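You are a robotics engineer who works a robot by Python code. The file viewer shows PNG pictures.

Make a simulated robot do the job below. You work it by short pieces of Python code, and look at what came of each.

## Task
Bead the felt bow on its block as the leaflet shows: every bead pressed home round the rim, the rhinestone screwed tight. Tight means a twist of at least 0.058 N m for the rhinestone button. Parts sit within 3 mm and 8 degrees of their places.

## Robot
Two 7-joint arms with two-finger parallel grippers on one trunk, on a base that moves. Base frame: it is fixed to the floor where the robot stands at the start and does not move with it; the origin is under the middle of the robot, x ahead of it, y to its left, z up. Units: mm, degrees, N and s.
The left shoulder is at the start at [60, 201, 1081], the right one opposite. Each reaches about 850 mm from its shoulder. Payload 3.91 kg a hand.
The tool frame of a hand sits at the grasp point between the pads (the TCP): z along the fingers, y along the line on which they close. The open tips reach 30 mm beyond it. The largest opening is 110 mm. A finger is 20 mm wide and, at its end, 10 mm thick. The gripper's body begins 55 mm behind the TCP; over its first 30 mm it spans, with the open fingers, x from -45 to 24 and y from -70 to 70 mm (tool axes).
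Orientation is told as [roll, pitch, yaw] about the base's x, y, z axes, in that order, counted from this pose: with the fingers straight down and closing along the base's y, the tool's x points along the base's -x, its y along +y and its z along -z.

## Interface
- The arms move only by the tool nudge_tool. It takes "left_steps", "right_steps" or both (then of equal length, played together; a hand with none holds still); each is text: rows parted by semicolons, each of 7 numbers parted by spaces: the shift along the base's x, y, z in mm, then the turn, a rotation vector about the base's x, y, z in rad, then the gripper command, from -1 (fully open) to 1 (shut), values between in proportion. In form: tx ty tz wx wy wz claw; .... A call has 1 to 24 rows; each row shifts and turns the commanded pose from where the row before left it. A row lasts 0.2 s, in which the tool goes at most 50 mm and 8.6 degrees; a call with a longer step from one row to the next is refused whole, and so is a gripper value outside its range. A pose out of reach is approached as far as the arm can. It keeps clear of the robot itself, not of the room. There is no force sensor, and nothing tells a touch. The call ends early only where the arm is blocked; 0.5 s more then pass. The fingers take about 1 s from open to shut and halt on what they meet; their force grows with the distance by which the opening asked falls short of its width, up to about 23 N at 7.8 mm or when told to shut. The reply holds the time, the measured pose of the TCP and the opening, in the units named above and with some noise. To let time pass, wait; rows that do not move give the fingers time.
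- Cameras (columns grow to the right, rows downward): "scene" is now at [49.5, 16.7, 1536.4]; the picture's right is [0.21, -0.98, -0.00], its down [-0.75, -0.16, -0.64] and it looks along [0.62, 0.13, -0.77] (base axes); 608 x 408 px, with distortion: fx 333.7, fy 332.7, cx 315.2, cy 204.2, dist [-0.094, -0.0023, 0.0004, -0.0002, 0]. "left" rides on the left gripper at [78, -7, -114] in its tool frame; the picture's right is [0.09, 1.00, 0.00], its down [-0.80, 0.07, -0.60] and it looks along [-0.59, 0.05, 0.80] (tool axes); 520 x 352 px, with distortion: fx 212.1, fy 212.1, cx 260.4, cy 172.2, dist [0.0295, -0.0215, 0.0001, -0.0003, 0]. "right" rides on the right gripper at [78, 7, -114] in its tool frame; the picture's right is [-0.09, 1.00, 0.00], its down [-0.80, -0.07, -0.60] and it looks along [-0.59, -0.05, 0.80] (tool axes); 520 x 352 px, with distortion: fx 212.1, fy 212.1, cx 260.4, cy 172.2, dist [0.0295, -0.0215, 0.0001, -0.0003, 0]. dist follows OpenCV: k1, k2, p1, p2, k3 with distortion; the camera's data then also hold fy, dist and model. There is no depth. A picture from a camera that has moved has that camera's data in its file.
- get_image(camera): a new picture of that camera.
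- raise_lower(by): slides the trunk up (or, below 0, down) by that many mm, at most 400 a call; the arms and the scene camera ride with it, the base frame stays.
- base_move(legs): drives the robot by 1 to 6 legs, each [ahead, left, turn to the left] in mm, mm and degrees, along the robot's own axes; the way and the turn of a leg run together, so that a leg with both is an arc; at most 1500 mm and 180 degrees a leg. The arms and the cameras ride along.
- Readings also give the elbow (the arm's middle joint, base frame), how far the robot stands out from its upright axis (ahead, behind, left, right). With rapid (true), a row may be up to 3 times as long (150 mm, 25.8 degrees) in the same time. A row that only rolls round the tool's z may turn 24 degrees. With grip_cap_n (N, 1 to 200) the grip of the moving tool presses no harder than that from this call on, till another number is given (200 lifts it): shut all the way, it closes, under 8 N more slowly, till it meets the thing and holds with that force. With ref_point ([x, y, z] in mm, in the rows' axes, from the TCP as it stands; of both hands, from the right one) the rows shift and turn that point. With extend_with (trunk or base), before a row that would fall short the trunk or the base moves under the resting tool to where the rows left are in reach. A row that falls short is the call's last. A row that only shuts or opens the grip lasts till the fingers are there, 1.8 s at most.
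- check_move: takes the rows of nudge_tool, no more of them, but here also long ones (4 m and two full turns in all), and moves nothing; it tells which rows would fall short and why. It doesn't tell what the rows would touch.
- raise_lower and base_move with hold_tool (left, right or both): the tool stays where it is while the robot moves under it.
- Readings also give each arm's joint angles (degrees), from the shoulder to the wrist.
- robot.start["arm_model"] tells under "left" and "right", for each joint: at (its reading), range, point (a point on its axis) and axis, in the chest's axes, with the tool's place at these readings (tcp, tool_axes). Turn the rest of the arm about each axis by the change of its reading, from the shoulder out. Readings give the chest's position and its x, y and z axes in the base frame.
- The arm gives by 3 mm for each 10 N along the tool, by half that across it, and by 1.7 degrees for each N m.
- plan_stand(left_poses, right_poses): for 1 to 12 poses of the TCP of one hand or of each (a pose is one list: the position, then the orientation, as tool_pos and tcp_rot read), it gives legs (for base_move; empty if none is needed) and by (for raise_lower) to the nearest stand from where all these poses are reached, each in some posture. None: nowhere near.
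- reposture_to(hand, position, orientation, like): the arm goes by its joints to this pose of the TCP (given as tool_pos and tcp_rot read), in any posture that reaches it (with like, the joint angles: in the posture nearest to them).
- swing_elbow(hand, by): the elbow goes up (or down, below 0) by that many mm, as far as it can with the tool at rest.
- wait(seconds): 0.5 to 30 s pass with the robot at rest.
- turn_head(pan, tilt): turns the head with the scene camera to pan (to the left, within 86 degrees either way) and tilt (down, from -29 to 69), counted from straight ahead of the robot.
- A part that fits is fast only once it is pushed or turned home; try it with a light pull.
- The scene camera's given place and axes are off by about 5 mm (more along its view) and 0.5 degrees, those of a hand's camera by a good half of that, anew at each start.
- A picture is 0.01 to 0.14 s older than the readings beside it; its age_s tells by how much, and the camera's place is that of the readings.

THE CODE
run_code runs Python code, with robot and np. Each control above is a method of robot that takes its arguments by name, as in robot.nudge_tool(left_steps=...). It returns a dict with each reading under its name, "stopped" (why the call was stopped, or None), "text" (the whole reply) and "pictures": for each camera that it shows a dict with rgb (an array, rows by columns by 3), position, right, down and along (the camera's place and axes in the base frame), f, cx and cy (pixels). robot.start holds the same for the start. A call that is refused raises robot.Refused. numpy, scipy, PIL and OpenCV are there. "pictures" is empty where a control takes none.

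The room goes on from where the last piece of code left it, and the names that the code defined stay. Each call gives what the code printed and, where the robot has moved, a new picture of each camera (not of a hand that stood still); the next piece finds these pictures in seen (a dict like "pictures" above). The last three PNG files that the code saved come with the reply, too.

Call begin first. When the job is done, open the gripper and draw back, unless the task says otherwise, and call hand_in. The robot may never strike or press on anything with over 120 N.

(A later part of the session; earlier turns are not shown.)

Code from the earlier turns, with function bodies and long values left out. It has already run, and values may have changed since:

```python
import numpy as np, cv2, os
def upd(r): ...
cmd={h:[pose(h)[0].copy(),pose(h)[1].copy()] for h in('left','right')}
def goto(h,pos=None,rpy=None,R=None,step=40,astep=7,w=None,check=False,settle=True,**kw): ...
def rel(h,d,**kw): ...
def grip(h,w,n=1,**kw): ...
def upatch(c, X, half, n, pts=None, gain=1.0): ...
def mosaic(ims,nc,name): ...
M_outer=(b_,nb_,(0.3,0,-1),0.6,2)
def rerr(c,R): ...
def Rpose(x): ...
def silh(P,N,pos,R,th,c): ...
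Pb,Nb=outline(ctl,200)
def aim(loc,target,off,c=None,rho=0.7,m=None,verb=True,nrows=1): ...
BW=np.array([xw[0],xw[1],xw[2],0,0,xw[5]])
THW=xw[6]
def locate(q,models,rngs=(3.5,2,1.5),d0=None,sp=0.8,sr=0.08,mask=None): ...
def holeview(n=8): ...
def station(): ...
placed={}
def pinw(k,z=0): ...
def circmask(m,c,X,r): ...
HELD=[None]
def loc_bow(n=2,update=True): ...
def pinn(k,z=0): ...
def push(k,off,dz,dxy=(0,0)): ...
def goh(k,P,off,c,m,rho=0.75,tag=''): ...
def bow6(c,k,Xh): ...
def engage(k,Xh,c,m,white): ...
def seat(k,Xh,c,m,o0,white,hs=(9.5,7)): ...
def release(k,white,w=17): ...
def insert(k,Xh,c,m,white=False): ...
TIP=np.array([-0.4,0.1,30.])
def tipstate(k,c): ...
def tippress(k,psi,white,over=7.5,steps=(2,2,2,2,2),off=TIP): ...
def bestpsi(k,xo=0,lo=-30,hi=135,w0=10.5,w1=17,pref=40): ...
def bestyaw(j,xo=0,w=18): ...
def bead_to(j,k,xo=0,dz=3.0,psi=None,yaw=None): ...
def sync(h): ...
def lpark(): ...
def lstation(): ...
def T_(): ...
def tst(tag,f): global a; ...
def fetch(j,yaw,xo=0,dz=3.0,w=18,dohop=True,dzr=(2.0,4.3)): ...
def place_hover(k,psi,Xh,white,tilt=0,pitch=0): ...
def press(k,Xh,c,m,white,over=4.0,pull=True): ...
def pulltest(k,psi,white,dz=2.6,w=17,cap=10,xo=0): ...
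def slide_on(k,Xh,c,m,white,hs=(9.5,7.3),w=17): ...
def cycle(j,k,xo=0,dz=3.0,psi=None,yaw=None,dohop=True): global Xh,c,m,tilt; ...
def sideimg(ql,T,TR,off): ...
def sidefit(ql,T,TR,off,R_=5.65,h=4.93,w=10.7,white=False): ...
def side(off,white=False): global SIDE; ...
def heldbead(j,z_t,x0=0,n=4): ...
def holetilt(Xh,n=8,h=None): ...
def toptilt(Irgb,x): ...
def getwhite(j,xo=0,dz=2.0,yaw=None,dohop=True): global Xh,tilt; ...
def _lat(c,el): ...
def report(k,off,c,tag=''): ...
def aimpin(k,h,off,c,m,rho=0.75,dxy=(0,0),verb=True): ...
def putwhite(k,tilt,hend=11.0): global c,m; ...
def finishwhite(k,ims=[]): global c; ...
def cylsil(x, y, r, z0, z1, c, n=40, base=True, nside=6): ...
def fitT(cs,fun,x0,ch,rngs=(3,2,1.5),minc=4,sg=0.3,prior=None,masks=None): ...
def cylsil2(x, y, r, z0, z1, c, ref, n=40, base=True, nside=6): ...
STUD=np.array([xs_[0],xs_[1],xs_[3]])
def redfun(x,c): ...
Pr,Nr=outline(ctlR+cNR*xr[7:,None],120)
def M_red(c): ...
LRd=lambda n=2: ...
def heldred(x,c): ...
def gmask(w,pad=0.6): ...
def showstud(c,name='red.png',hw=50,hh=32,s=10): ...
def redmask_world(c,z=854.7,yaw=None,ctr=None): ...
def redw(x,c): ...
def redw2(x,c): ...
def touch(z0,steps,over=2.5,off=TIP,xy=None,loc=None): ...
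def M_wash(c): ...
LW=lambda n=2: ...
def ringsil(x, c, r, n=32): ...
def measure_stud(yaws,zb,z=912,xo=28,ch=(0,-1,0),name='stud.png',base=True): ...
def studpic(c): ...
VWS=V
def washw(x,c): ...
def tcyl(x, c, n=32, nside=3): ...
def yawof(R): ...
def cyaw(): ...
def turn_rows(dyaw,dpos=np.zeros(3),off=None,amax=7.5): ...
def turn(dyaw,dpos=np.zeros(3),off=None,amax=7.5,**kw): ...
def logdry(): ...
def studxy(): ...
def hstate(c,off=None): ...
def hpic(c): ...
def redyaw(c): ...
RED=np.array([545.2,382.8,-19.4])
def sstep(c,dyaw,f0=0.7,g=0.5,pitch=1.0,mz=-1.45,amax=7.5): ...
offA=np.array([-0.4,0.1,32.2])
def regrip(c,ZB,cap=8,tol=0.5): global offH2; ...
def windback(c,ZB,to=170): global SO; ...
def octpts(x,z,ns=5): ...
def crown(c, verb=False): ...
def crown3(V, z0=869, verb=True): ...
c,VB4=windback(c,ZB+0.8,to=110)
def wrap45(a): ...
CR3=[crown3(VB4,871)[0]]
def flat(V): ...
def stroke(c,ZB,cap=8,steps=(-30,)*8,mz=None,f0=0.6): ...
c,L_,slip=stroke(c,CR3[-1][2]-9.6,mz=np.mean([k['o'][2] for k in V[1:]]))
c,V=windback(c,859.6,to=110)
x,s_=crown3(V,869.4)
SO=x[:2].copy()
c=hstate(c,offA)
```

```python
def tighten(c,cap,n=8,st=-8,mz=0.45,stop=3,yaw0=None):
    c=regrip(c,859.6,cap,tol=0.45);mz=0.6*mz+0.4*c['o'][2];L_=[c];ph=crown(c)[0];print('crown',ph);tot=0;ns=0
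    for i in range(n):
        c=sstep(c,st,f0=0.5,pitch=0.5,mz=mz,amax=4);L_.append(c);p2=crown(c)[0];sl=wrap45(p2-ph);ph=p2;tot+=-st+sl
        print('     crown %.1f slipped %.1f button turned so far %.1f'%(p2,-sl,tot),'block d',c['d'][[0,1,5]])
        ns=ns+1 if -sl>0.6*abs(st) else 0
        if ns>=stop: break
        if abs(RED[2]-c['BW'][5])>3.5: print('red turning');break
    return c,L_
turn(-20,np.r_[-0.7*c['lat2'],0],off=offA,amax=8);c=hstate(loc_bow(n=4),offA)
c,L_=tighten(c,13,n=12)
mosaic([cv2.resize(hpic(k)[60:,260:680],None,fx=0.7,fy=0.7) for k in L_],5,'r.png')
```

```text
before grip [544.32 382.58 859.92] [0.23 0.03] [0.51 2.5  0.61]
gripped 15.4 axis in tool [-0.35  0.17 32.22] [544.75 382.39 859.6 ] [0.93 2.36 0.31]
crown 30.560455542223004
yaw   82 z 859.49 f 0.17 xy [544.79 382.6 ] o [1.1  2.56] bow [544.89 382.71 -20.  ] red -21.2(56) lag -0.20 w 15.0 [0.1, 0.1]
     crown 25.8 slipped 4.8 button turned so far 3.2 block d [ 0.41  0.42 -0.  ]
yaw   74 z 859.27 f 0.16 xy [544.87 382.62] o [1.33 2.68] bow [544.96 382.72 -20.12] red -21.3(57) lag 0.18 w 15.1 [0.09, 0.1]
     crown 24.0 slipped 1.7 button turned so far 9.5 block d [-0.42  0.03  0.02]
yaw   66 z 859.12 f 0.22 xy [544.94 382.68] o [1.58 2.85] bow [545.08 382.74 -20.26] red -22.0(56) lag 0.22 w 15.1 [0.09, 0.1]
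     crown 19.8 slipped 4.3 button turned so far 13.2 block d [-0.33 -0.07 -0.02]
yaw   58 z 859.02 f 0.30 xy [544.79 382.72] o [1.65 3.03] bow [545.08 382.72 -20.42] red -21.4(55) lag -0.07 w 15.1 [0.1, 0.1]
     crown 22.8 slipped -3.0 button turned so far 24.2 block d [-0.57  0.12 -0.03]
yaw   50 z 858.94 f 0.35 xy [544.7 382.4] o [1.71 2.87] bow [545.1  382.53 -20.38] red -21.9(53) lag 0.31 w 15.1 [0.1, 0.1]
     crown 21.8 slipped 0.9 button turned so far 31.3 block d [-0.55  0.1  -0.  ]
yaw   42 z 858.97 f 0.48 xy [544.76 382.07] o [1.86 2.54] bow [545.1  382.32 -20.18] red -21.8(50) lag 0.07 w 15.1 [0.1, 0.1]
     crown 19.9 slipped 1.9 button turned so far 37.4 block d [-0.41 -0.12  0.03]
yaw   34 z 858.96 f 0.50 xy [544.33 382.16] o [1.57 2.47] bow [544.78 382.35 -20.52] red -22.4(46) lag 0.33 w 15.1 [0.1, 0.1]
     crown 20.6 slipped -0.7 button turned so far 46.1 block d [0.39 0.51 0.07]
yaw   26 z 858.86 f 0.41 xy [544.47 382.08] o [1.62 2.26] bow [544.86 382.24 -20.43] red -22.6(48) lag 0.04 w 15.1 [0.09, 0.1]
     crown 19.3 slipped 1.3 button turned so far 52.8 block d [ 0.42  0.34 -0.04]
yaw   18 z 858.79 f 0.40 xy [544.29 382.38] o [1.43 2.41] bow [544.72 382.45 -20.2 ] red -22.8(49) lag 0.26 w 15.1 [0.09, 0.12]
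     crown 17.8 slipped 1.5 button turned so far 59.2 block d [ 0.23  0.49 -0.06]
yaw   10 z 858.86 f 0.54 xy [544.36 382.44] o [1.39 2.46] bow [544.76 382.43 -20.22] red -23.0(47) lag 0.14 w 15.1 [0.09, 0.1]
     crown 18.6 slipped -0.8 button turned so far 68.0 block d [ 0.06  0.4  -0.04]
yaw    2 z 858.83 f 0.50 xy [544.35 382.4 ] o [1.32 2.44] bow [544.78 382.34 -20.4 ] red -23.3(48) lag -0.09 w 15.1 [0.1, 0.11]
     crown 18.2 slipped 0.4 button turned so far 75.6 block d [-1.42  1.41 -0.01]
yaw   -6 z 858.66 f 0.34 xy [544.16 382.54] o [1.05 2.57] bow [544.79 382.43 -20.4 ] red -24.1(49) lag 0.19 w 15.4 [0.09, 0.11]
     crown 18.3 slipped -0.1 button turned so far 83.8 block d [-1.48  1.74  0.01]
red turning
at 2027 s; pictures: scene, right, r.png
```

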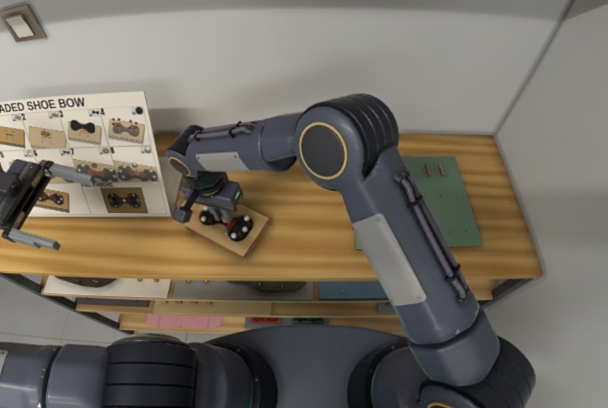

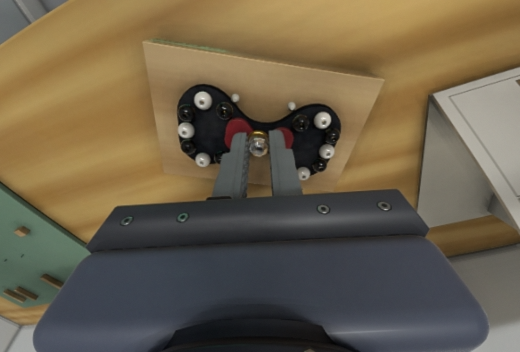

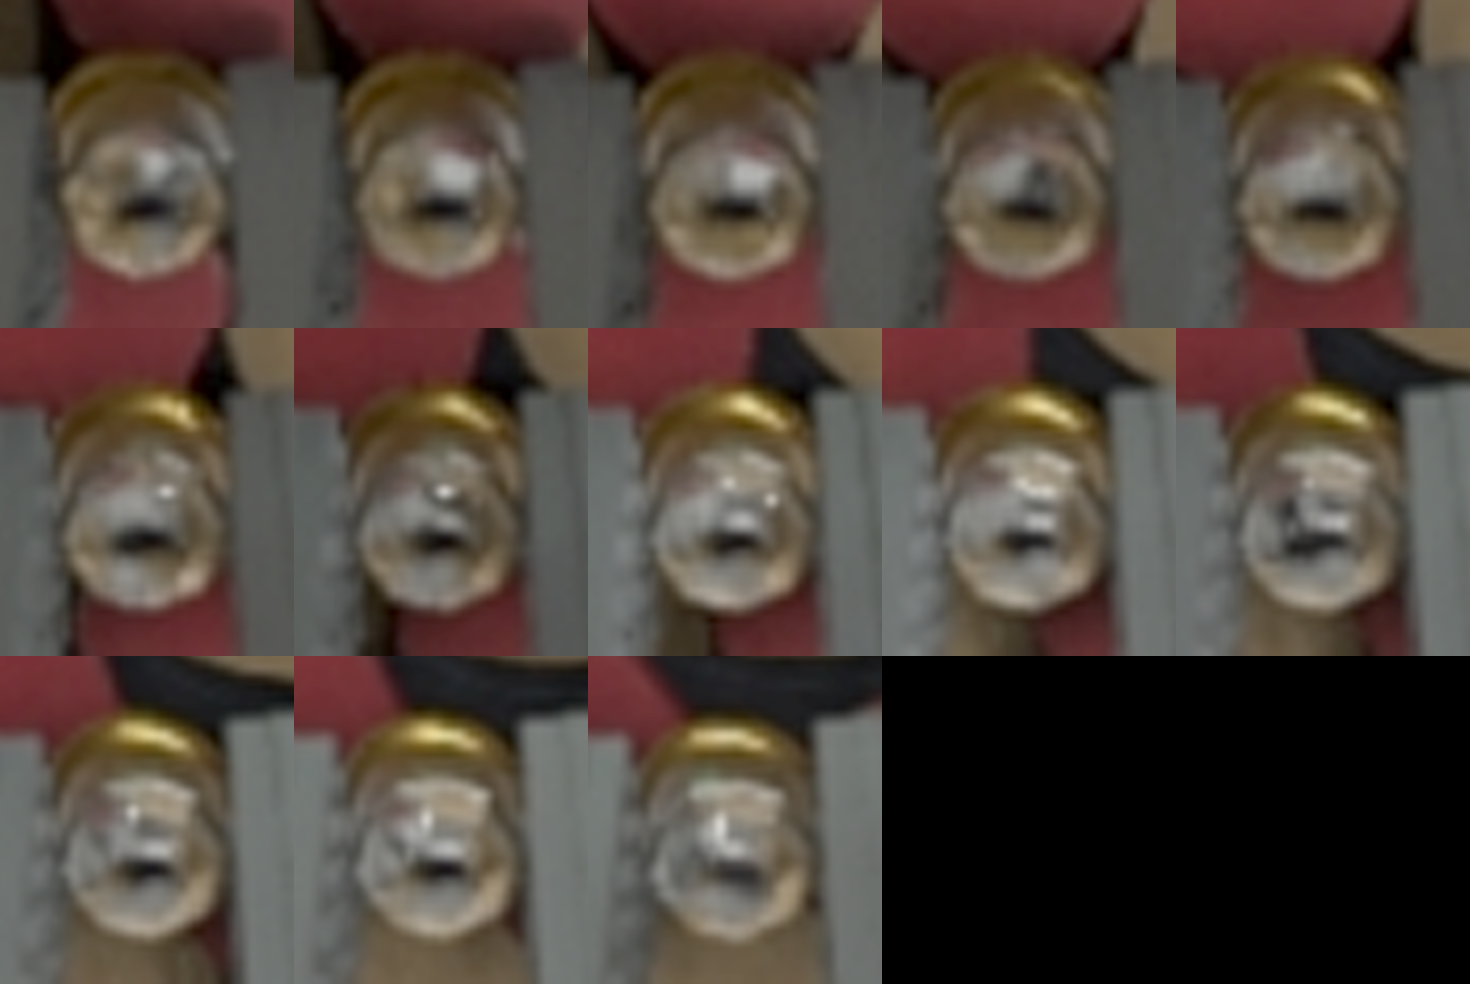

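```python
ca=loc_bow(n=10);ya=np.degrees(rerr(ca,cmd['right'][1]))
grip('right',24);cb=loc_bow(n=10);yb=np.degrees(rerr(cb,cmd['right'][1]));print('held',ya,ca['T'],'released',yb,cb['T'],BW,redyaw(cb))
c=hstate(cb,offA);V=[c]
for dy in (-55,60,55,55):
    d=np.r_[-0.7*c['lat2'],0.7*(860.2-c['X'][2])];turn(dy,d,off=offA,amax=8);c=hstate(loc_bow(n=4),offA);V.append(c)
x,s_=crown3(V,869.2);print('CROWN',x,s_,'turned (mod 45) %.1f'%wrap45(x[3]-CR3[-1][3]),'expected',wrap45(-84));CR3.append(x);SO=x[:2].copy();c=hstate(c,offA)
print(flat(V),[redyaw(k) for k in V],[k['o'] for k in V]);print(cyaw())
mosaic([upatch(k,[*(k['BW'][:2]+SO),865],15,330,gain=1.4) for k in V[1:]]+[upatch(k,[*(k['BW'][:2]+SO),858],42,330,gain=1.4) for k in V[1:]],4,'r.png')
```

```text
held [0.3  0.15 0.2 ] [543.72 382.64 890.89] released [0.34 0.13 0.19] [542.52 382.98 890.54] [544.82 382.47 851.68   0.     0.   -20.34] (np.float64(-23.216343753254698), 27)
CROWN [ -0.35   0.03 869.33  24.55] 0.77 turned (mod 45) 12.5 expected 6.0
(array([544.8 , 382.49, 851.94,   0.06,   0.11, -20.32]), 427, 0.099) [(np.float64(-23.564206663342638), 29), (np.float64(-23.615496254288587), 43), (np.float64(-22.859394344941222), 31), (np.float64(-23.396257384109454), 66), (np.float64(-23.139794504443113), 48)] [array([-0.16,  2.89,  0.39]), array([ 0.87,  2.81, -0.31]), array([0.14, 2.76, 0.22]), array([0.7 , 2.36, 0.43]), array([0.65, 2.83, 0.99])]
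108.99999999999996
at 2038 s; pictures: scene, right, r.png
```

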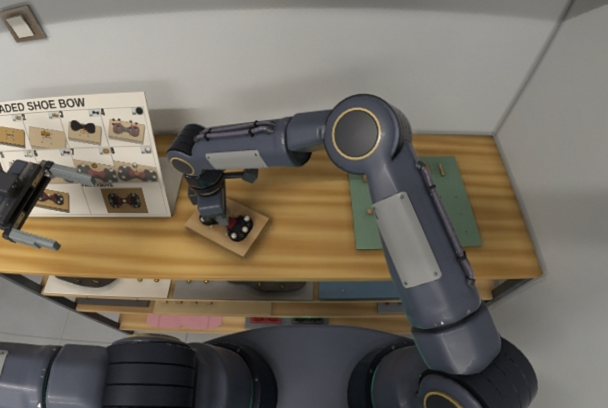

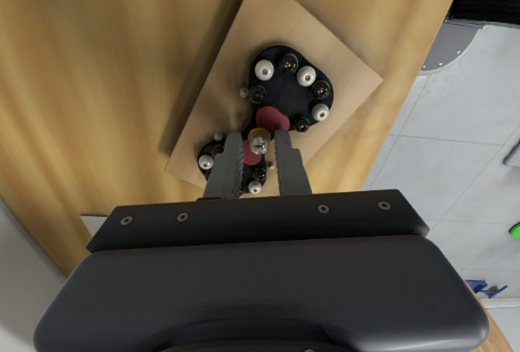

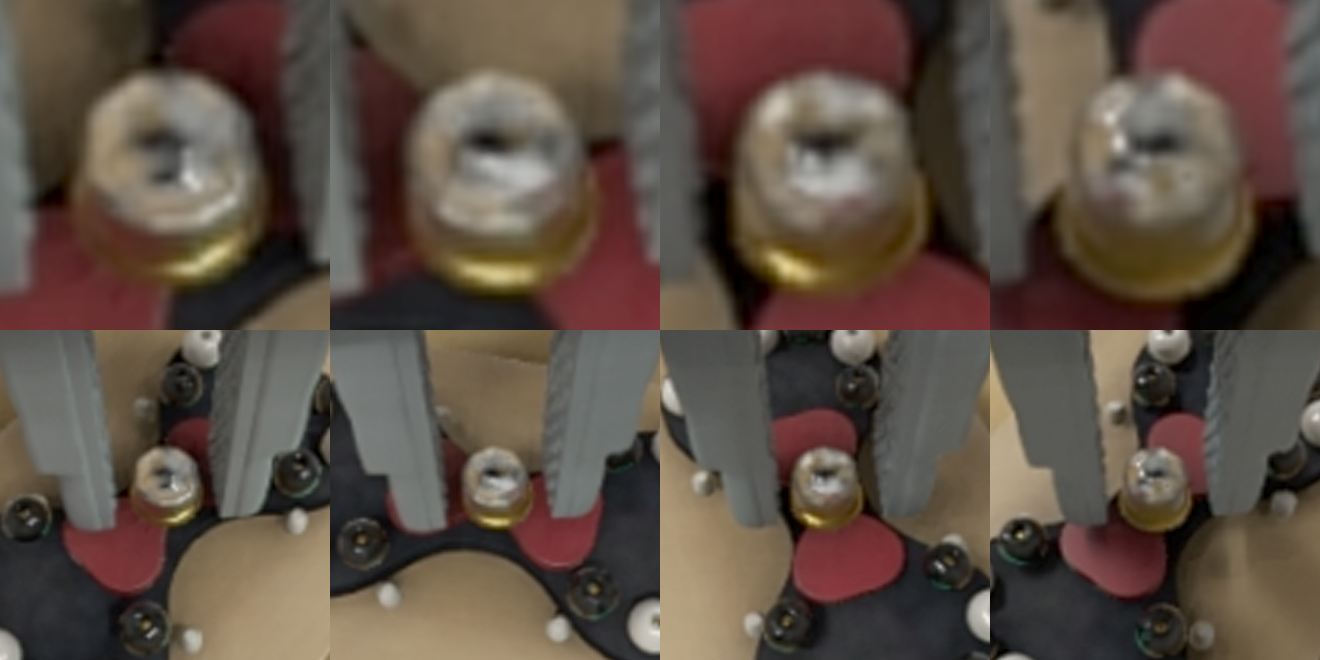

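```python
def crownw(c,n=6):
    k=hstate(loc_bow(n=n));return k,crown(k)[0]
def sliptest(c,cap,steps=(-10,-10),mz=0.35,f0=0.4,amax=8):
    c=regrip(c,859.6,cap,tol=0.45);mz=0.6*mz+0.4*c['o'][2];c,ph=crownw(c);out=[]
    for s in steps:
        c=sstep(c,s,f0=f0,pitch=0.,mz=mz,amax=amax,g=0.3);c,p2=crownw(c);sl=-wrap45(p2-ph);ph=p2;out.append(sl);print('     hand %.0f, slipped %.1f'%(s,sl))
    return c,out
turn(-20,np.r_[-0.7*c['lat2'],0],off=offA,amax=8);c=hstate(loc_bow(n=4),offA)
c,o_=sliptest(c,8,(-10,-10,-10))
```

```text
before grip [544.64 382.47 859.28] [0.25 0.02] [ 1.13  3.46 -0.3 ]
gripped 15.3 axis in tool [-0.54  0.12 31.81] [544.42 382.37 859.6 ] [ 0.9   3.22 -0.37]
yaw   79 z 859.66 f 0.13 xy [544.31 381.58] o [0.77 2.4 ] bow [544.68 382.25 -20.03] red -23.1(55) lag 0.08 w 15.5 [0.09, 0.11]
     hand -10, slipped 7.5
yaw   69 z 859.28 f -0.10 xy [544.22 381.76] o [0.62 2.34] bow [544.67 382.6  -20.06] red -22.8(55) lag 0.23 w 15.6 [0.1, 0.1]
     hand -10, slipped 8.9
yaw   59 z 859.20 f 0.12 xy [544.13 381.93] o [0.45 2.33] bow [544.78 382.49 -20.31] red -22.7(55) lag 0.03 w 15.4 [0.1, 0.1]
     hand -10, slipped 12.4
at 2054 s; pictures: scene, right
```

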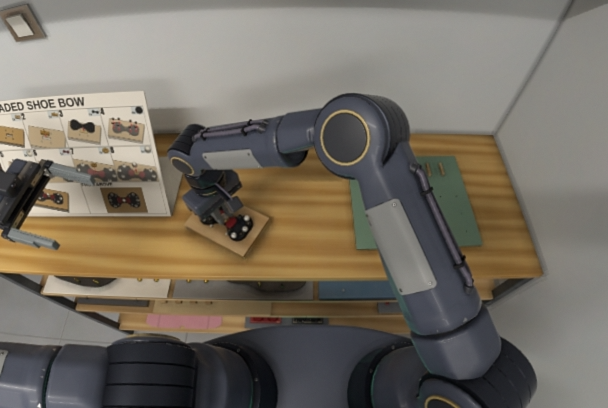

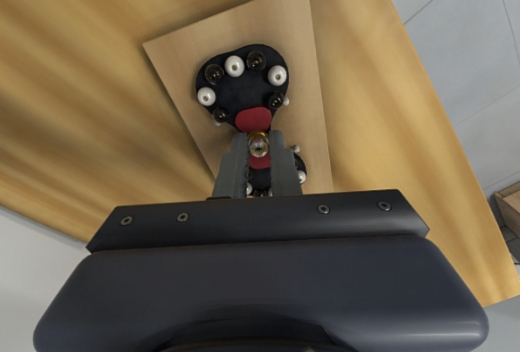

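```python
def sliprun(c,cap,steps,mz=0.2,f0=0.4,amax=8):
    grip('right',0,grip_cap_n=cap);c,ph=crownw(c);out=[]
    for s in steps:
        c=sstep(c,s,f0=f0,pitch=0.,mz=mz,amax=amax,g=0.3);c,p2=crownw(c);sl=-wrap45(p2-ph);ph=p2;out.append(sl);print('     hand %.0f, slipped %.1f'%(s,sl))
    return c,out
c,o_=sliprun(c,10.5,(-10,-10,-10))
```

```text
yaw   49 z 859.10 f 0.10 xy [544.4  382.03] o [0.61 2.26] bow [545.13 382.58 -20.39] red -23.1(55) lag 0.04 w 15.3 [0.09, 0.1]
     hand -10, slipped 7.1
yaw   39 z 859.14 f 0.29 xy [544.75 382.49] o [0.93 2.61] bow [545.13 382.56 -20.48] red -23.6(50) lag 0.20 w 15.4 [0.09, 0.1]
     hand -10, slipped 6.5
yaw   29 z 858.87 f 0.09 xy [544.42 382.17] o [0.67 2.32] bow [545.21 382.45 -20.47] red -23.5(47) lag 0.29 w 15.3 [0.09, 0.12]
     hand -10, slipped 6.6
at 2059 s; pictures: scene, right
```

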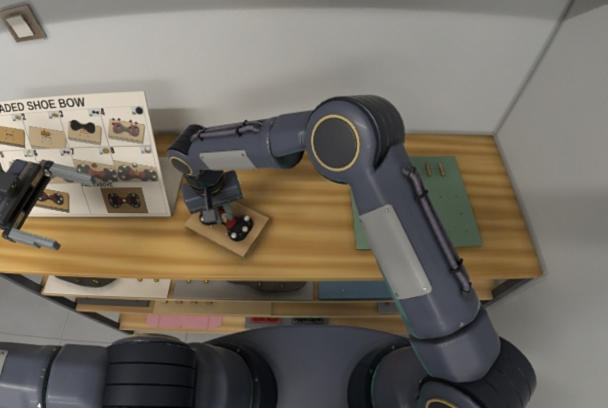

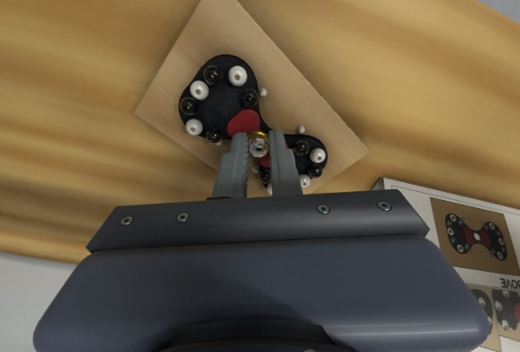

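```python
grip('right',24);c=hstate(loc_bow(n=4),offA)
rel('right',[0,0,20],step=7);HELD[0]=None
def redfit(V):
    ms=[]
    for k in V:
        mk=gmask(k['w']).astype(np.uint8);circmask(mk,k,np.r_[studxy(),858],10.5);circmask(mk,k,np.r_[studxy(),867],9.5);ms.append(mk.astype(bool))
    def f(x,cc):
        P,N=silh(Pr+Nr*0.15,Nr,x[:3],Rpose(x),1.5,cc);return P,N,np.cross([0,0,1.],N)
    return fitT(V,f,np.array([RED[0],RED[1],856.2,0,0,RED[2]]),(-1,0.7,0.3),minc=4,prior=np.array([2,2,.3,.5,.5,5]),masks=ms)
goto('right',[STUD[0]-0.3,STUD[1]-2.3,912],rpy=[0,0,-23.3],w=62)
c=loc_bow(n=4);x,n_,e_=redfit([c]);print(x,n_,e_,BW);RED[:]=x[[0,1,5]]
m=0.5*(np.array([0.6,2.5,0.3])+c['T']-cmd['right'][0])
for z in (868,860,855.5):
    c=aim(loc_bow,[RED[0],RED[1],z],TIP,c,m=m,rho=0.75);m=0.6*m+0.4*(c['T']-cmd['right'][0])
for i in range(5):
    c=aim(loc_bow,[RED[0],RED[1],853.0],TIP,c,m=m,rho=0.75);m=0.6*m+0.4*(c['T']-cmd['right'][0])
    if abs(c['err'][2])<0.5 and np.linalg.norm(c['err'][:2])<0.7: break
showstud(c,'r.png',60,36,9)
```

```text
[544.61 382.89 856.18  -0.38   0.19 -23.9 ] 89 0.099 [545.03 382.63 851.68   0.     0.   -20.27]
aim [544.61 382.89 868.  ] d [ -0.56  -0.05 -15.12] -> pos-target [-0.52 -0.78 -0.59] true-cmd [0.47 2.5  0.53] [107, 149] [0.11, 0.1] w 62.3
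aim [544.61 382.89 860.  ] d [ 0.46  0.71 -7.45] -> pos-target [ 0.16  0.25 -0.19] true-cmd [0.69 2.82 0.37] [102, 149] [0.1, 0.11] w 62.3
aim [544.61 382.89 855.5 ] d [-0.16 -0.25 -4.35] -> pos-target [0.12 0.16 0.44] true-cmd [0.81 2.96 0.86] [109, 148] [0.1, 0.1] w 62.3
aim [544.61 382.89 853.  ] d [-0.1  -0.13 -2.89] -> pos-target [-0.99  0.12 -0.7 ] true-cmd [-0.19  3.07  0.11] [106, 143] [0.1, 0.1] w 62.3
aim [544.61 382.89 853.  ] d [ 0.85 -0.09  0.61] -> pos-target [-0.04  0.18 -0.59] true-cmd [-0.09  3.21 -0.39] [107, 145] [0.1, 0.1] w 62.3
aim [544.61 382.89 853.  ] d [-0.03 -0.14  0.46] -> pos-target [0.86 0.21 0.65] true-cmd [0.85 3.32 0.38] [106, 149] [0.1, 0.1] w 62.3
aim [544.61 382.89 853.  ] d [-0.76 -0.17 -0.61] -> pos-target [ 0.24 -0.03  0.26] true-cmd [0.96 3.27 0.6 ] [104, 148] [0.1, 0.1] w 62.3
at 2072 s; pictures: scene, right, r.png
```

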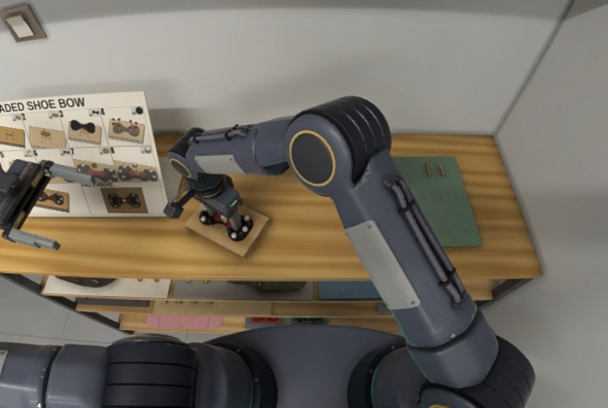

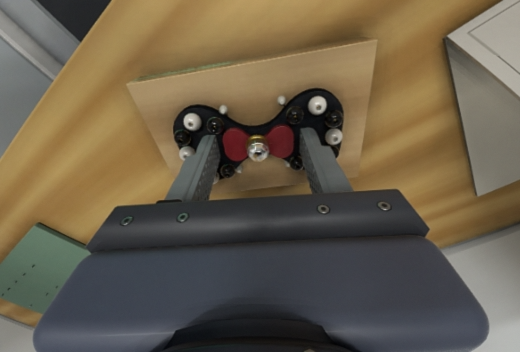

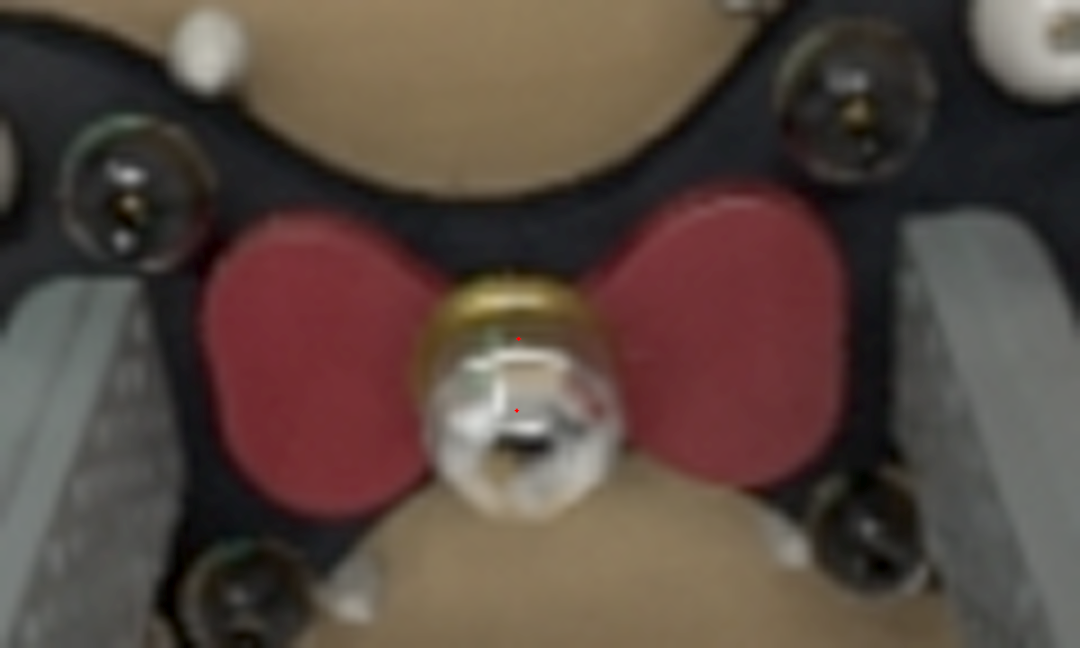

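```python
print(grip('right',0,grip_cap_n=3));upd(robot.wait(seconds=0.5));print(grip('right',0,grip_cap_n=6))
def rstate():
    c=loc_bow(n=3);c=loc_bow(n=3);x,n_,e_=redfit([c]);RED[:]=x[[0,1,5]]
    print('hand %.2f (true %.2f)'%(cyaw(),yawof(c['TR'])),'red',x[[0,1,5]],n_,'black',BW[[0,1,5]],'tip',c['T']+c['TR']@TIP,'blk',c['d'][5].round(2),c['res'],'w',c['w']);return c
c=rstate()
for i in range(4):
    turn(2.2,off=TIP);c=rstate()
    if RED[2]-BW[5]>1.0: break
showstud(c,'r.png',60,36,9)
```

```text
53.9
53.7
hand -23.30 (true -23.34) red [544.18 382.88 -23.65] 59 black [544.78 382.53 -20.29] tip [544.43 382.72 853.48] blk 0.06 [0.1, 0.11] w 53.7
hand -21.10 (true -21.27) red [544.57 382.97 -21.73] 59 black [545.11 382.54 -18.32] tip [544.77 382.68 853.43] blk 0.03 [0.1, 0.11] w 53.7
hand -18.90 (true -19.55) red [544.08 382.83 -20.42] 58 black [544.77 382.39 -17.42] tip [544.61 382.51 853.4 ] blk -0.05 [0.1, 0.11] w 53.7
hand -16.70 (true -17.38) red [544.11 382.68 -19.84] 58 black [544.75 382.39 -17.4 ] tip [545.39 382.21 853.33] blk 0.02 [0.11, 0.11] w 53.7
hand -14.50 (true -15.18) red [544.02 382.71 -19.56] 60 black [544.7  382.3  -17.44] tip [546.08 381.96 853.38] blk 0.02 [0.1, 0.11] w 53.9
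at 2080 s; pictures: scene, right, r.png
```

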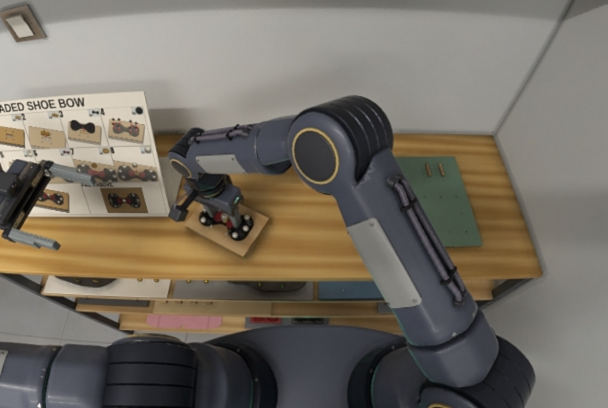

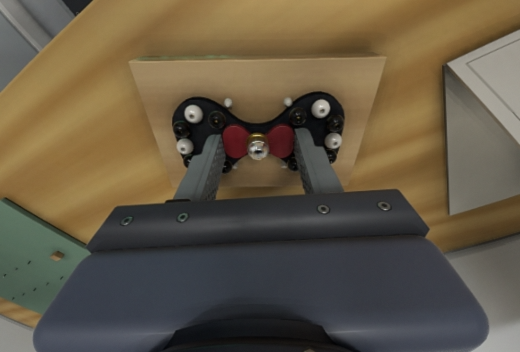

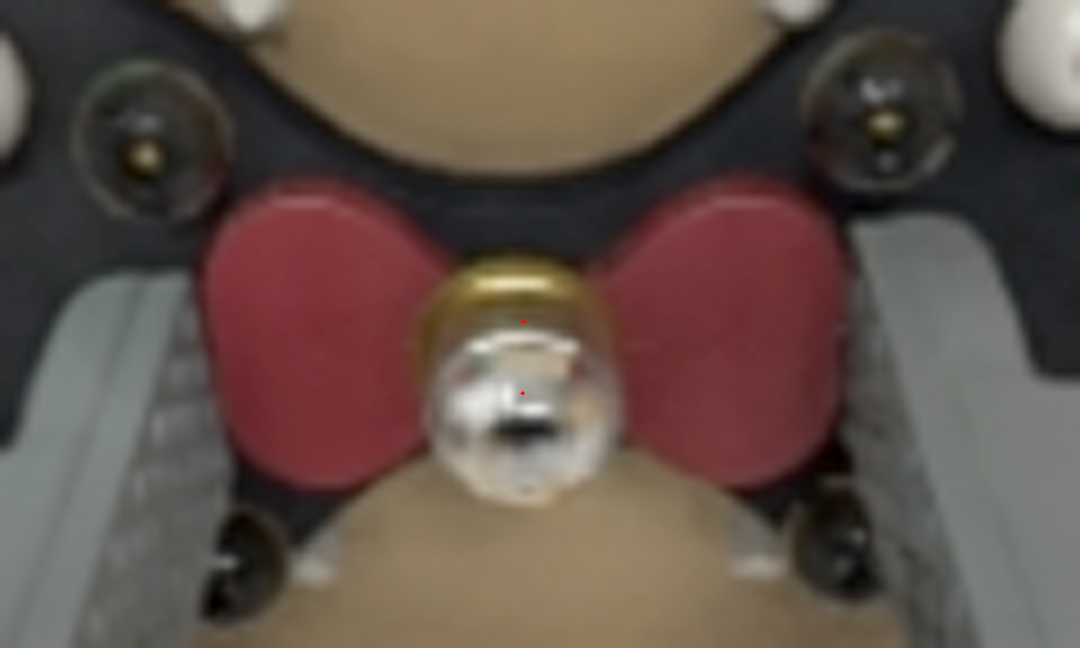

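```python
grip('right',0,grip_cap_n=8);c=rstate()
for i in range(5):
    upd(robot.wait(seconds=3));c=rstate()
    if RED[2]-BW[5]>0.8: break
    if cyaw()-yawof(c['TR'])<0.45 and cyaw()<-11: turn(1.5,np.r_[(RED[:2]-(c['T']+c['TR']@TIP)[:2])*0.5,0],off=TIP)
showstud(c,'r.png',60,36,9)
```

```text
hand -14.50 (true -15.05) red [544.05 382.65 -19.43] 60 black [544.66 382.29 -17.52] tip [546.03 381.96 853.42] blk 0.05 [0.1, 0.11] w 53.9
hand -14.50 (true -14.91) red [543.85 382.84 -19.27] 60 black [544.51 382.44 -17.73] tip [545.85 382.09 853.4 ] blk -0.01 [0.1, 0.11] w 53.9
hand -13.00 (true -13.27) red [543.73 382.89 -18.66] 59 black [544.4  382.5  -17.81] tip [545.33 382.21 853.3 ] blk 0.03 [0.1, 0.1] w 54.0
hand -11.50 (true -11.92) red [543.73 382.96 -17.77] 59 black [544.42 382.55 -17.73] tip [545.01 382.35 853.44] blk -0.02 [0.1, 0.11] w 54.1
hand -10.00 (true -10.59) red [543.61 383.48 -17.13] 60 black [544.4  382.94 -17.56] tip [544.63 382.92 853.46] blk -0.09 [0.1, 0.18] w 53.9
hand -10.00 (true -10.59) red [543.46 383.23 -17.02] 59 black [544.31 382.85 -17.73] tip [544.47 382.81 853.54] blk -0.09 [0.1, 0.19] w 53.9
at 2099 s; pictures: scene, right, r.png
```

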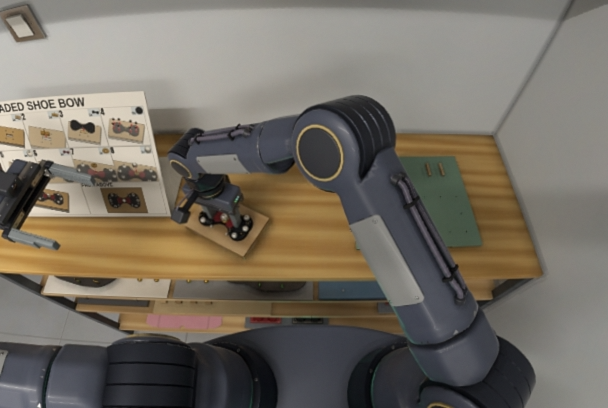

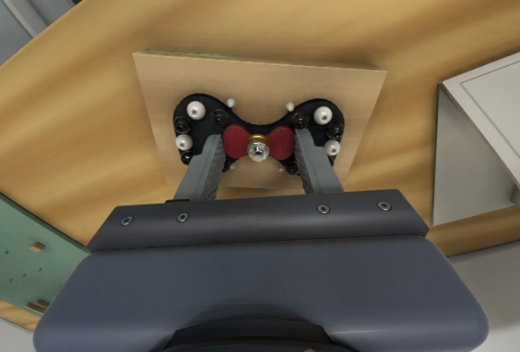

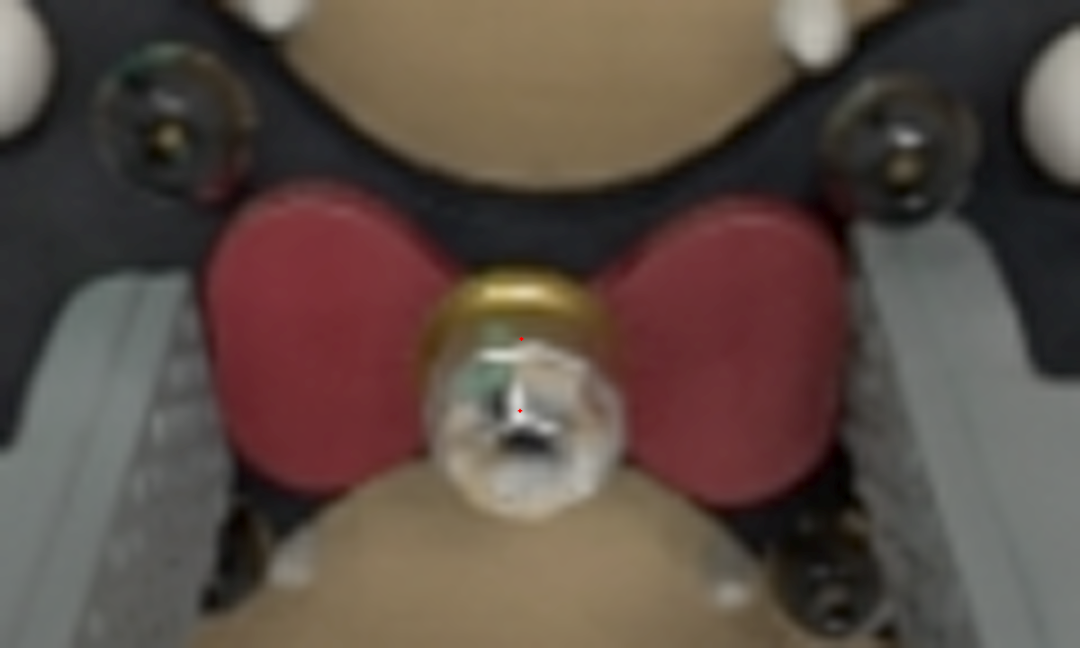

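```python
turn(-2.5,off=TIP);c=rstate();grip('right',59);turn(-4,[0,0,1.5],off=TIP);rel('right',[0,0,27],step=7)
c=rstate();grip('right',24);HELD[0]=(np.array([-0.4,0.1,26.5]),11.5)
goto('right',[STUD[0],STUD[1]-2.7,900],rpy=[0,0,-50],step=10)
c=hstate(loc_bow(n=4),offA);V=[]
for dy in (0,52,52,52):
    d=np.r_[-0.7*c['lat2'],0.8*(860.6-c['X'][2])];turn(dy,d,off=offA,amax=8);c=hstate(loc_bow(n=4),offA);V.append(c)
x,s_=crown3(V,869.2);print('CROWN',x,s_,'turned (mod 45) %.1f'%wrap45(x[3]-CR3[-1][3]));CR3.append(x);SO=x[:2].copy();c=hstate(c,offA)
print(flat(V),redfit(V),[k['o'] for k in V]);print(cyaw())
```

```text
hand -12.50 (true -12.36) red [543.29 383.07 -18.31] 58 black [544.08 382.57 -18.53] tip [543.81 382.63 853.65] blk 0.04 [0.1, 0.1] w 53.7
hand -16.50 (true -16.82) red [543.52 383.1  -18.21] 89 black [544.24 382.86 -18.38] tip [543.08 383.68 882.55] blk -0.02 [0.1, 0.1] w 58.7
CROWN [ -0.12  -0.13 869.51  15.33] 0.8 turned (mod 45) -9.2
(array([544.2 , 382.88, 851.97,   0.01,   0.43, -18.4 ]), 354, 0.11) (array([543.91, 383.16, 856.11,  -0.18,   0.08, -18.37]), 196, 0.109) [array([2.01, 1.92, 0.93]), array([1.14, 2.13, 0.48]), array([ 1.94,  1.81, -0.6 ]), array([1.6 , 2.61, 0.5 ])]
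105.9999999999999
at 2117 s; pictures: scene, right
```

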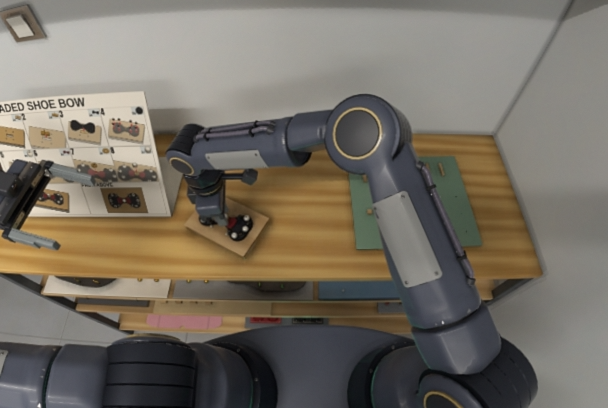

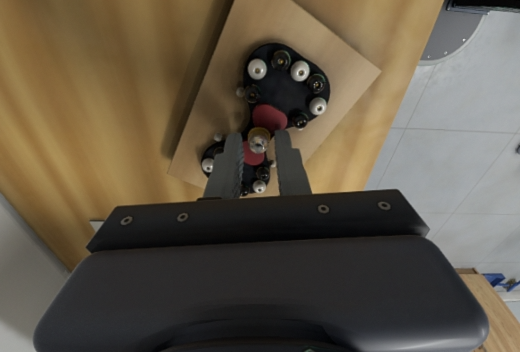

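```python
turn(-10,np.r_[-0.7*c['lat2'],0],off=offA,amax=8);c=hstate(loc_bow(n=4),offA)
c=regrip(c,859.7,13,tol=0.45);mz=0.6*0.3+0.4*c['o'][2];ph=crown(c)[0];tot=0;L_=[c];ns=0
for i in range(6):
    c=sstep(c,-16,f0=0.4,pitch=0.5,mz=mz,amax=8,g=0.3);L_.append(c);p2=crown(c)[0];sl=-wrap45(p2-ph);ph=p2;tot+=16-sl
    print('     slipped %.1f, button turned so far %.1f'%(sl,tot))
    ns=ns+1 if sl>11 else 0
    if ns>=2 or abs(RED[2]-c['BW'][5])>3.5: break
```

```text
before grip [544.16 382.99 860.77] [0.21 0.35] [1.93 2.56 0.87]
gripped 15.3 axis in tool [-0.21  0.28 32.83] [544.13 382.71 859.7 ] [1.88 2.46 0.43]
yaw   80 z 859.56 f 0.16 xy [544.49 382.29] o [2.13 2.14] bow [544.16 382.53 -19.32] red -19.7(55) lag 0.02 w 15.1 [0.11, 0.1]
     slipped 12.4, button turned so far 3.6
yaw   64 z 859.29 f 0.05 xy [544.49 382.09] o [2.12 1.9 ] bow [544.48 382.47 -20.17] red -19.8(56) lag 0.15 w 15.3 [0.09, 0.1]
     slipped 2.5, button turned so far 17.1
yaw   48 z 858.99 f -0.02 xy [544.54 382.29] o [2.17 2.01] bow [544.54 382.42 -20.26] red -19.9(53) lag -0.10 w 15.1 [0.09, 0.1]
     slipped 15.5, button turned so far 17.6
yaw   32 z 859.08 f 0.35 xy [544.8  382.26] o [2.44 1.95] bow [544.68 382.28 -20.35] red -20.2(48) lag -0.03 w 15.1 [0.1, 0.1]
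     slipped 18.6, button turned so far 15.0
at 2135 s; pictures: scene, right
```

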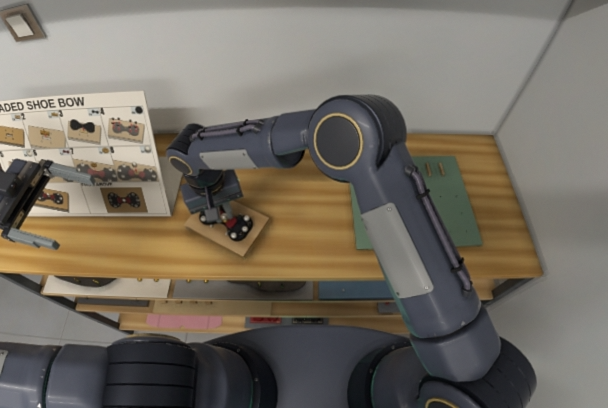

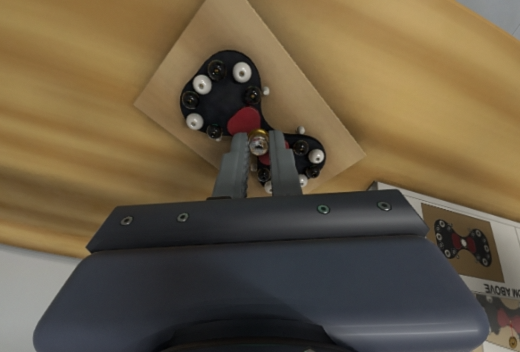

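```python
grip('right',0,grip_cap_n=16);c,ph=crownw(c);tot=0;ns=0
for i in range(6):
    c=sstep(c,-16,f0=0.3,pitch=0.5,mz=mz,amax=8,g=0.3);c,p2=crownw(c,4);sl=-wrap45(p2-ph);ph=p2;tot+=16-sl
    print('     slipped %.1f, button turned so far %.1f'%(sl,tot))
    ns=ns+1 if sl>11 else 0
    if ns>=2 or abs(RED[2]-c['BW'][5])>3.5: break
```

```text
yaw   16 z 859.03 f 0.29 xy [544.06 382.04] o [1.8  1.68] bow [544.55 382.16 -20.36] red -20.4(49) lag 0.24 w 15.7 [0.09, 0.11]
     slipped 10.2, button turned so far 5.8
yaw   -0 z 859.10 f 0.38 xy [543.54 382.45] o [1.14 1.98] bow [544.68 382.52 -19.99] red -20.6(49) lag -0.15 w 15.3 [0.1, 0.11]
     slipped 9.7, button turned so far 12.1
yaw  -16 z 859.02 f 0.30 xy [543.61 382.96] o [0.92 2.51] bow [545.   382.74 -20.03] red -20.0(57) lag 0.05 w 15.1 [0.1, 0.18]
     slipped -20.2, button turned so far 48.2
yaw  -32 z 858.88 f 0.15 xy [544.27 382.61] o [1.32 2.33] bow [544.7  382.55 -20.3 ] red -21.1(58) lag -0.08 w 15.0 [0.09, 0.11]
     slipped 9.2, button turned so far 55.0
yaw  -48 z 858.56 f -0.09 xy [544.5  382.39] o [1.47 2.17] bow [544.66 382.54 -20.29] red -20.9(51) lag 0.11 w 15.2 [0.09, 0.12]
     slipped 13.2, button turned so far 57.8
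yaw  -64 z 858.13 f -0.28 xy [544.25 383.03] o [1.22 2.8 ] bow [544.65 382.5  -20.36] red -21.5(46) lag -0.16 w 15.0 [0.09, 0.1]
     slipped 19.8, button turned so far 54.0
at 2143 s; pictures: scene, right
```

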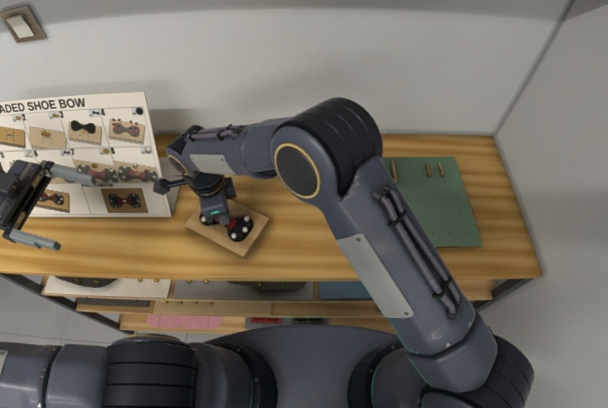

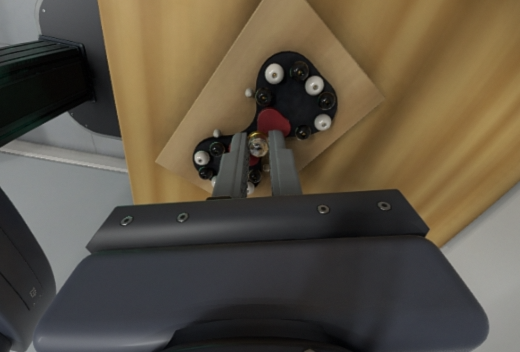

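```python
c,V=windback(c,860.0,to=100);x,s_=crown3(V,869.3);print('CROWN',x,s_,'turned (mod 45) %.1f'%wrap45(x[3]-CR3[-1][3]));CR3.append(x);SO=x[:2].copy();c=hstate(c,offA)
print(flat(V),redfit(V),[k['o'] for k in V]);print(np.array(CR3))
mosaic([upatch(k,[*(k['BW'][:2]+SO),865],15,330,gain=1.4) for k in V]+[upatch(k,[*(k['BW'][:2]+SO),858],42,330,gain=1.4) for k in V],4,'r.png')
```

```text
CROWN [ -0.03  -0.08 869.44  35.53] 0.8 turned (mod 45) 20.2
(array([544.51, 382.28, 851.91,   0.01,   0.26, -20.22]), 349, 0.1) (array([544.21, 382.56, 856.06,  -0.18,   0.13, -20.92]), 207, 0.166) [array([ 1.16,  2.39, -0.03]), array([ 1.38,  2.44, -0.49]), array([1.51, 2.24, 0.76]), array([0.78, 1.64, 1.05])]
[[  0.19  -0.21 870.62   3.95]
 [  0.17  -0.25 870.04  31.99]
 [ -0.37  -0.08 869.82  11.53]
 [ -0.27  -0.03 869.41  12.07]
 [ -0.35   0.03 869.33  24.55]
 [ -0.12  -0.13 869.51  15.33]
 [ -0.03  -0.08 869.44  35.53]]
at 2152 s; pictures: scene, right, r.png
```

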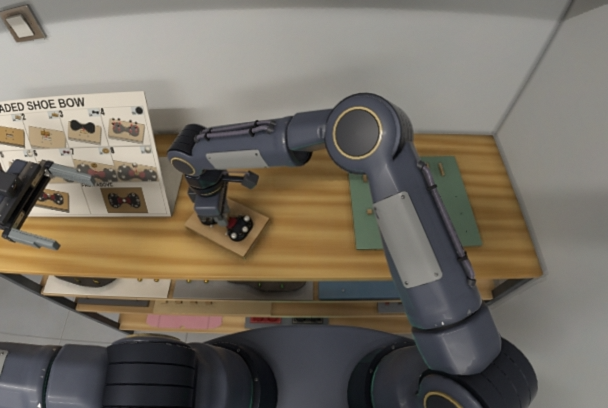

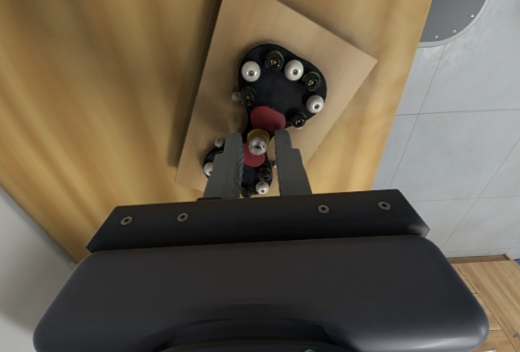

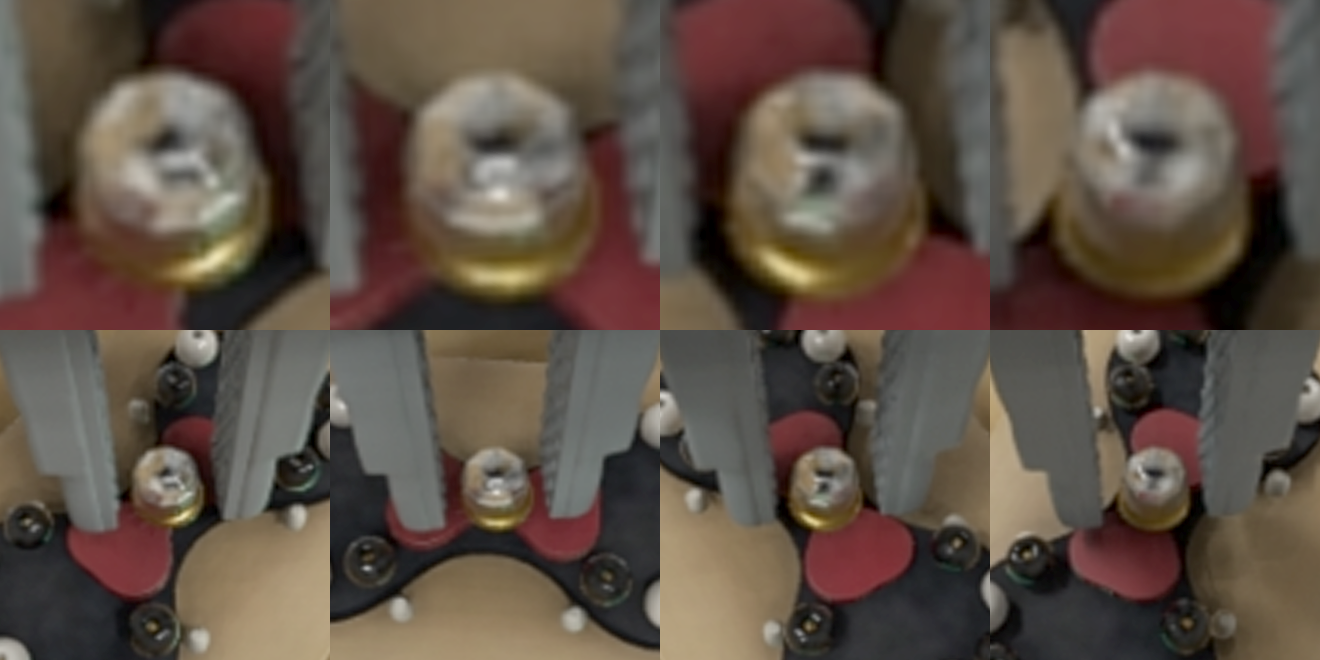

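```python
turn(-15,np.r_[-0.7*c['lat2'],0],off=offA,amax=8);c=hstate(loc_bow(n=4),offA)
c=regrip(c,859.5,21,tol=0.45);mz=0.6*0.3+0.4*c['o'][2];c,ph=crownw(c);tot=0;L_=[c];ns=0
for i in range(9):
    c=sstep(c,-10,f0=0.4,pitch=0.3,mz=mz,amax=5,g=0.3);c,p2=crownw(c,4);L_.append(c);sl=-wrap45(p2-ph+5)+5;ph=p2;tot+=10-sl
    print('     slipped %.1f, button turned so far %.1f'%(sl,tot),'blk',c['d'][5].round(2))
    ns=ns+1 if sl>7 else 0
    if ns>=3 or abs(RED[2]-c['BW'][5])>3 or abs(c['d'][5])>0.4: break
mosaic([cv2.resize(hpic(k)[60:,260:680],None,fx=0.7,fy=0.7) for k in L_],5,'r.png')
```

```text
before grip [544.65 382.54 859.56] [0.2  0.28] [0.66 2.3  1.27]
gripped 14.9 axis in tool [-0.46  0.13 32.14] [544.57 382.12 859.5 ] [0.57 1.83 1.15]
yaw   75 z 859.37 f 0.33 xy [544.6  382.37] o [0.62 1.99] bow [544.56 382.43 -20.32] red -21.7(55) lag 0.00 w 14.9 [0.09, 0.1]
     slipped -2.7, button turned so far 12.7 blk -0.0
yaw   65 z 859.37 f 0.38 xy [544.83 382.53] o [0.88 2.14] bow [544.79 382.6  -20.36] red -20.9(56) lag 0.09 w 14.9 [0.1, 0.1]
     slipped 0.2, button turned so far 22.4 blk 0.01
yaw   55 z 859.19 f 0.21 xy [544.68 382.48] o [0.84 2.14] bow [544.75 382.51 -20.44] red -21.0(53) lag 0.06 w 14.9 [0.1, 0.1]
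     slipped -0.7, button turned so far 33.1 blk -0.06
yaw   45 z 859.14 f 0.29 xy [544.72 382.38] o [0.93 2.06] bow [544.76 382.42 -20.5 ] red -21.5(53) lag 0.00 w 14.9 [0.09, 0.1]
     slipped -0.9, button turned so far 44.0 blk -0.0
yaw   35 z 859.20 f 0.43 xy [544.65 382.24] o [0.93 1.91] bow [544.74 382.32 -20.47] red -21.4(48) lag 0.03 w 14.9 [0.09, 0.1]
     slipped -1.0, button turned so far 55.0 blk -0.03
yaw   25 z 859.11 f 0.34 xy [544.78 382.2 ] o [1.1  1.83] bow [544.86 382.25 -20.48] red -21.7(49) lag 0.14 w 14.9 [0.1, 0.1]
     slipped 2.5, button turned so far 62.6 blk 0.05
yaw   15 z 859.20 f 0.45 xy [544.57 382.25] o [0.98 1.81] bow [544.67 382.24 -20.45] red -22.3(50) lag 0.15 w 14.9 [0.1, 0.11]
     slipped 1.3, button turned so far 71.3 blk -0.05
yaw    5 z 859.14 f 0.37 xy [543.82 382.18] o [0.25 1.7 ] bow [544.66 382.29 -20.41] red -22.4(48) lag -0.16 w 15.1 [0.09, 0.1]
     slipped 11.2, button turned so far 70.1 blk -0.04
yaw   -5 z 859.00 f 0.24 xy [543.76 382.33] o [-0.01  1.78] bow [544.66 382.32 -20.36] red -22.7(49) lag -0.07 w 15.0 [0.1, 0.1]
     slipped 8.2, button turned so far 71.9 blk -0.03
at 2169 s; pictures: scene, right, r.png
```

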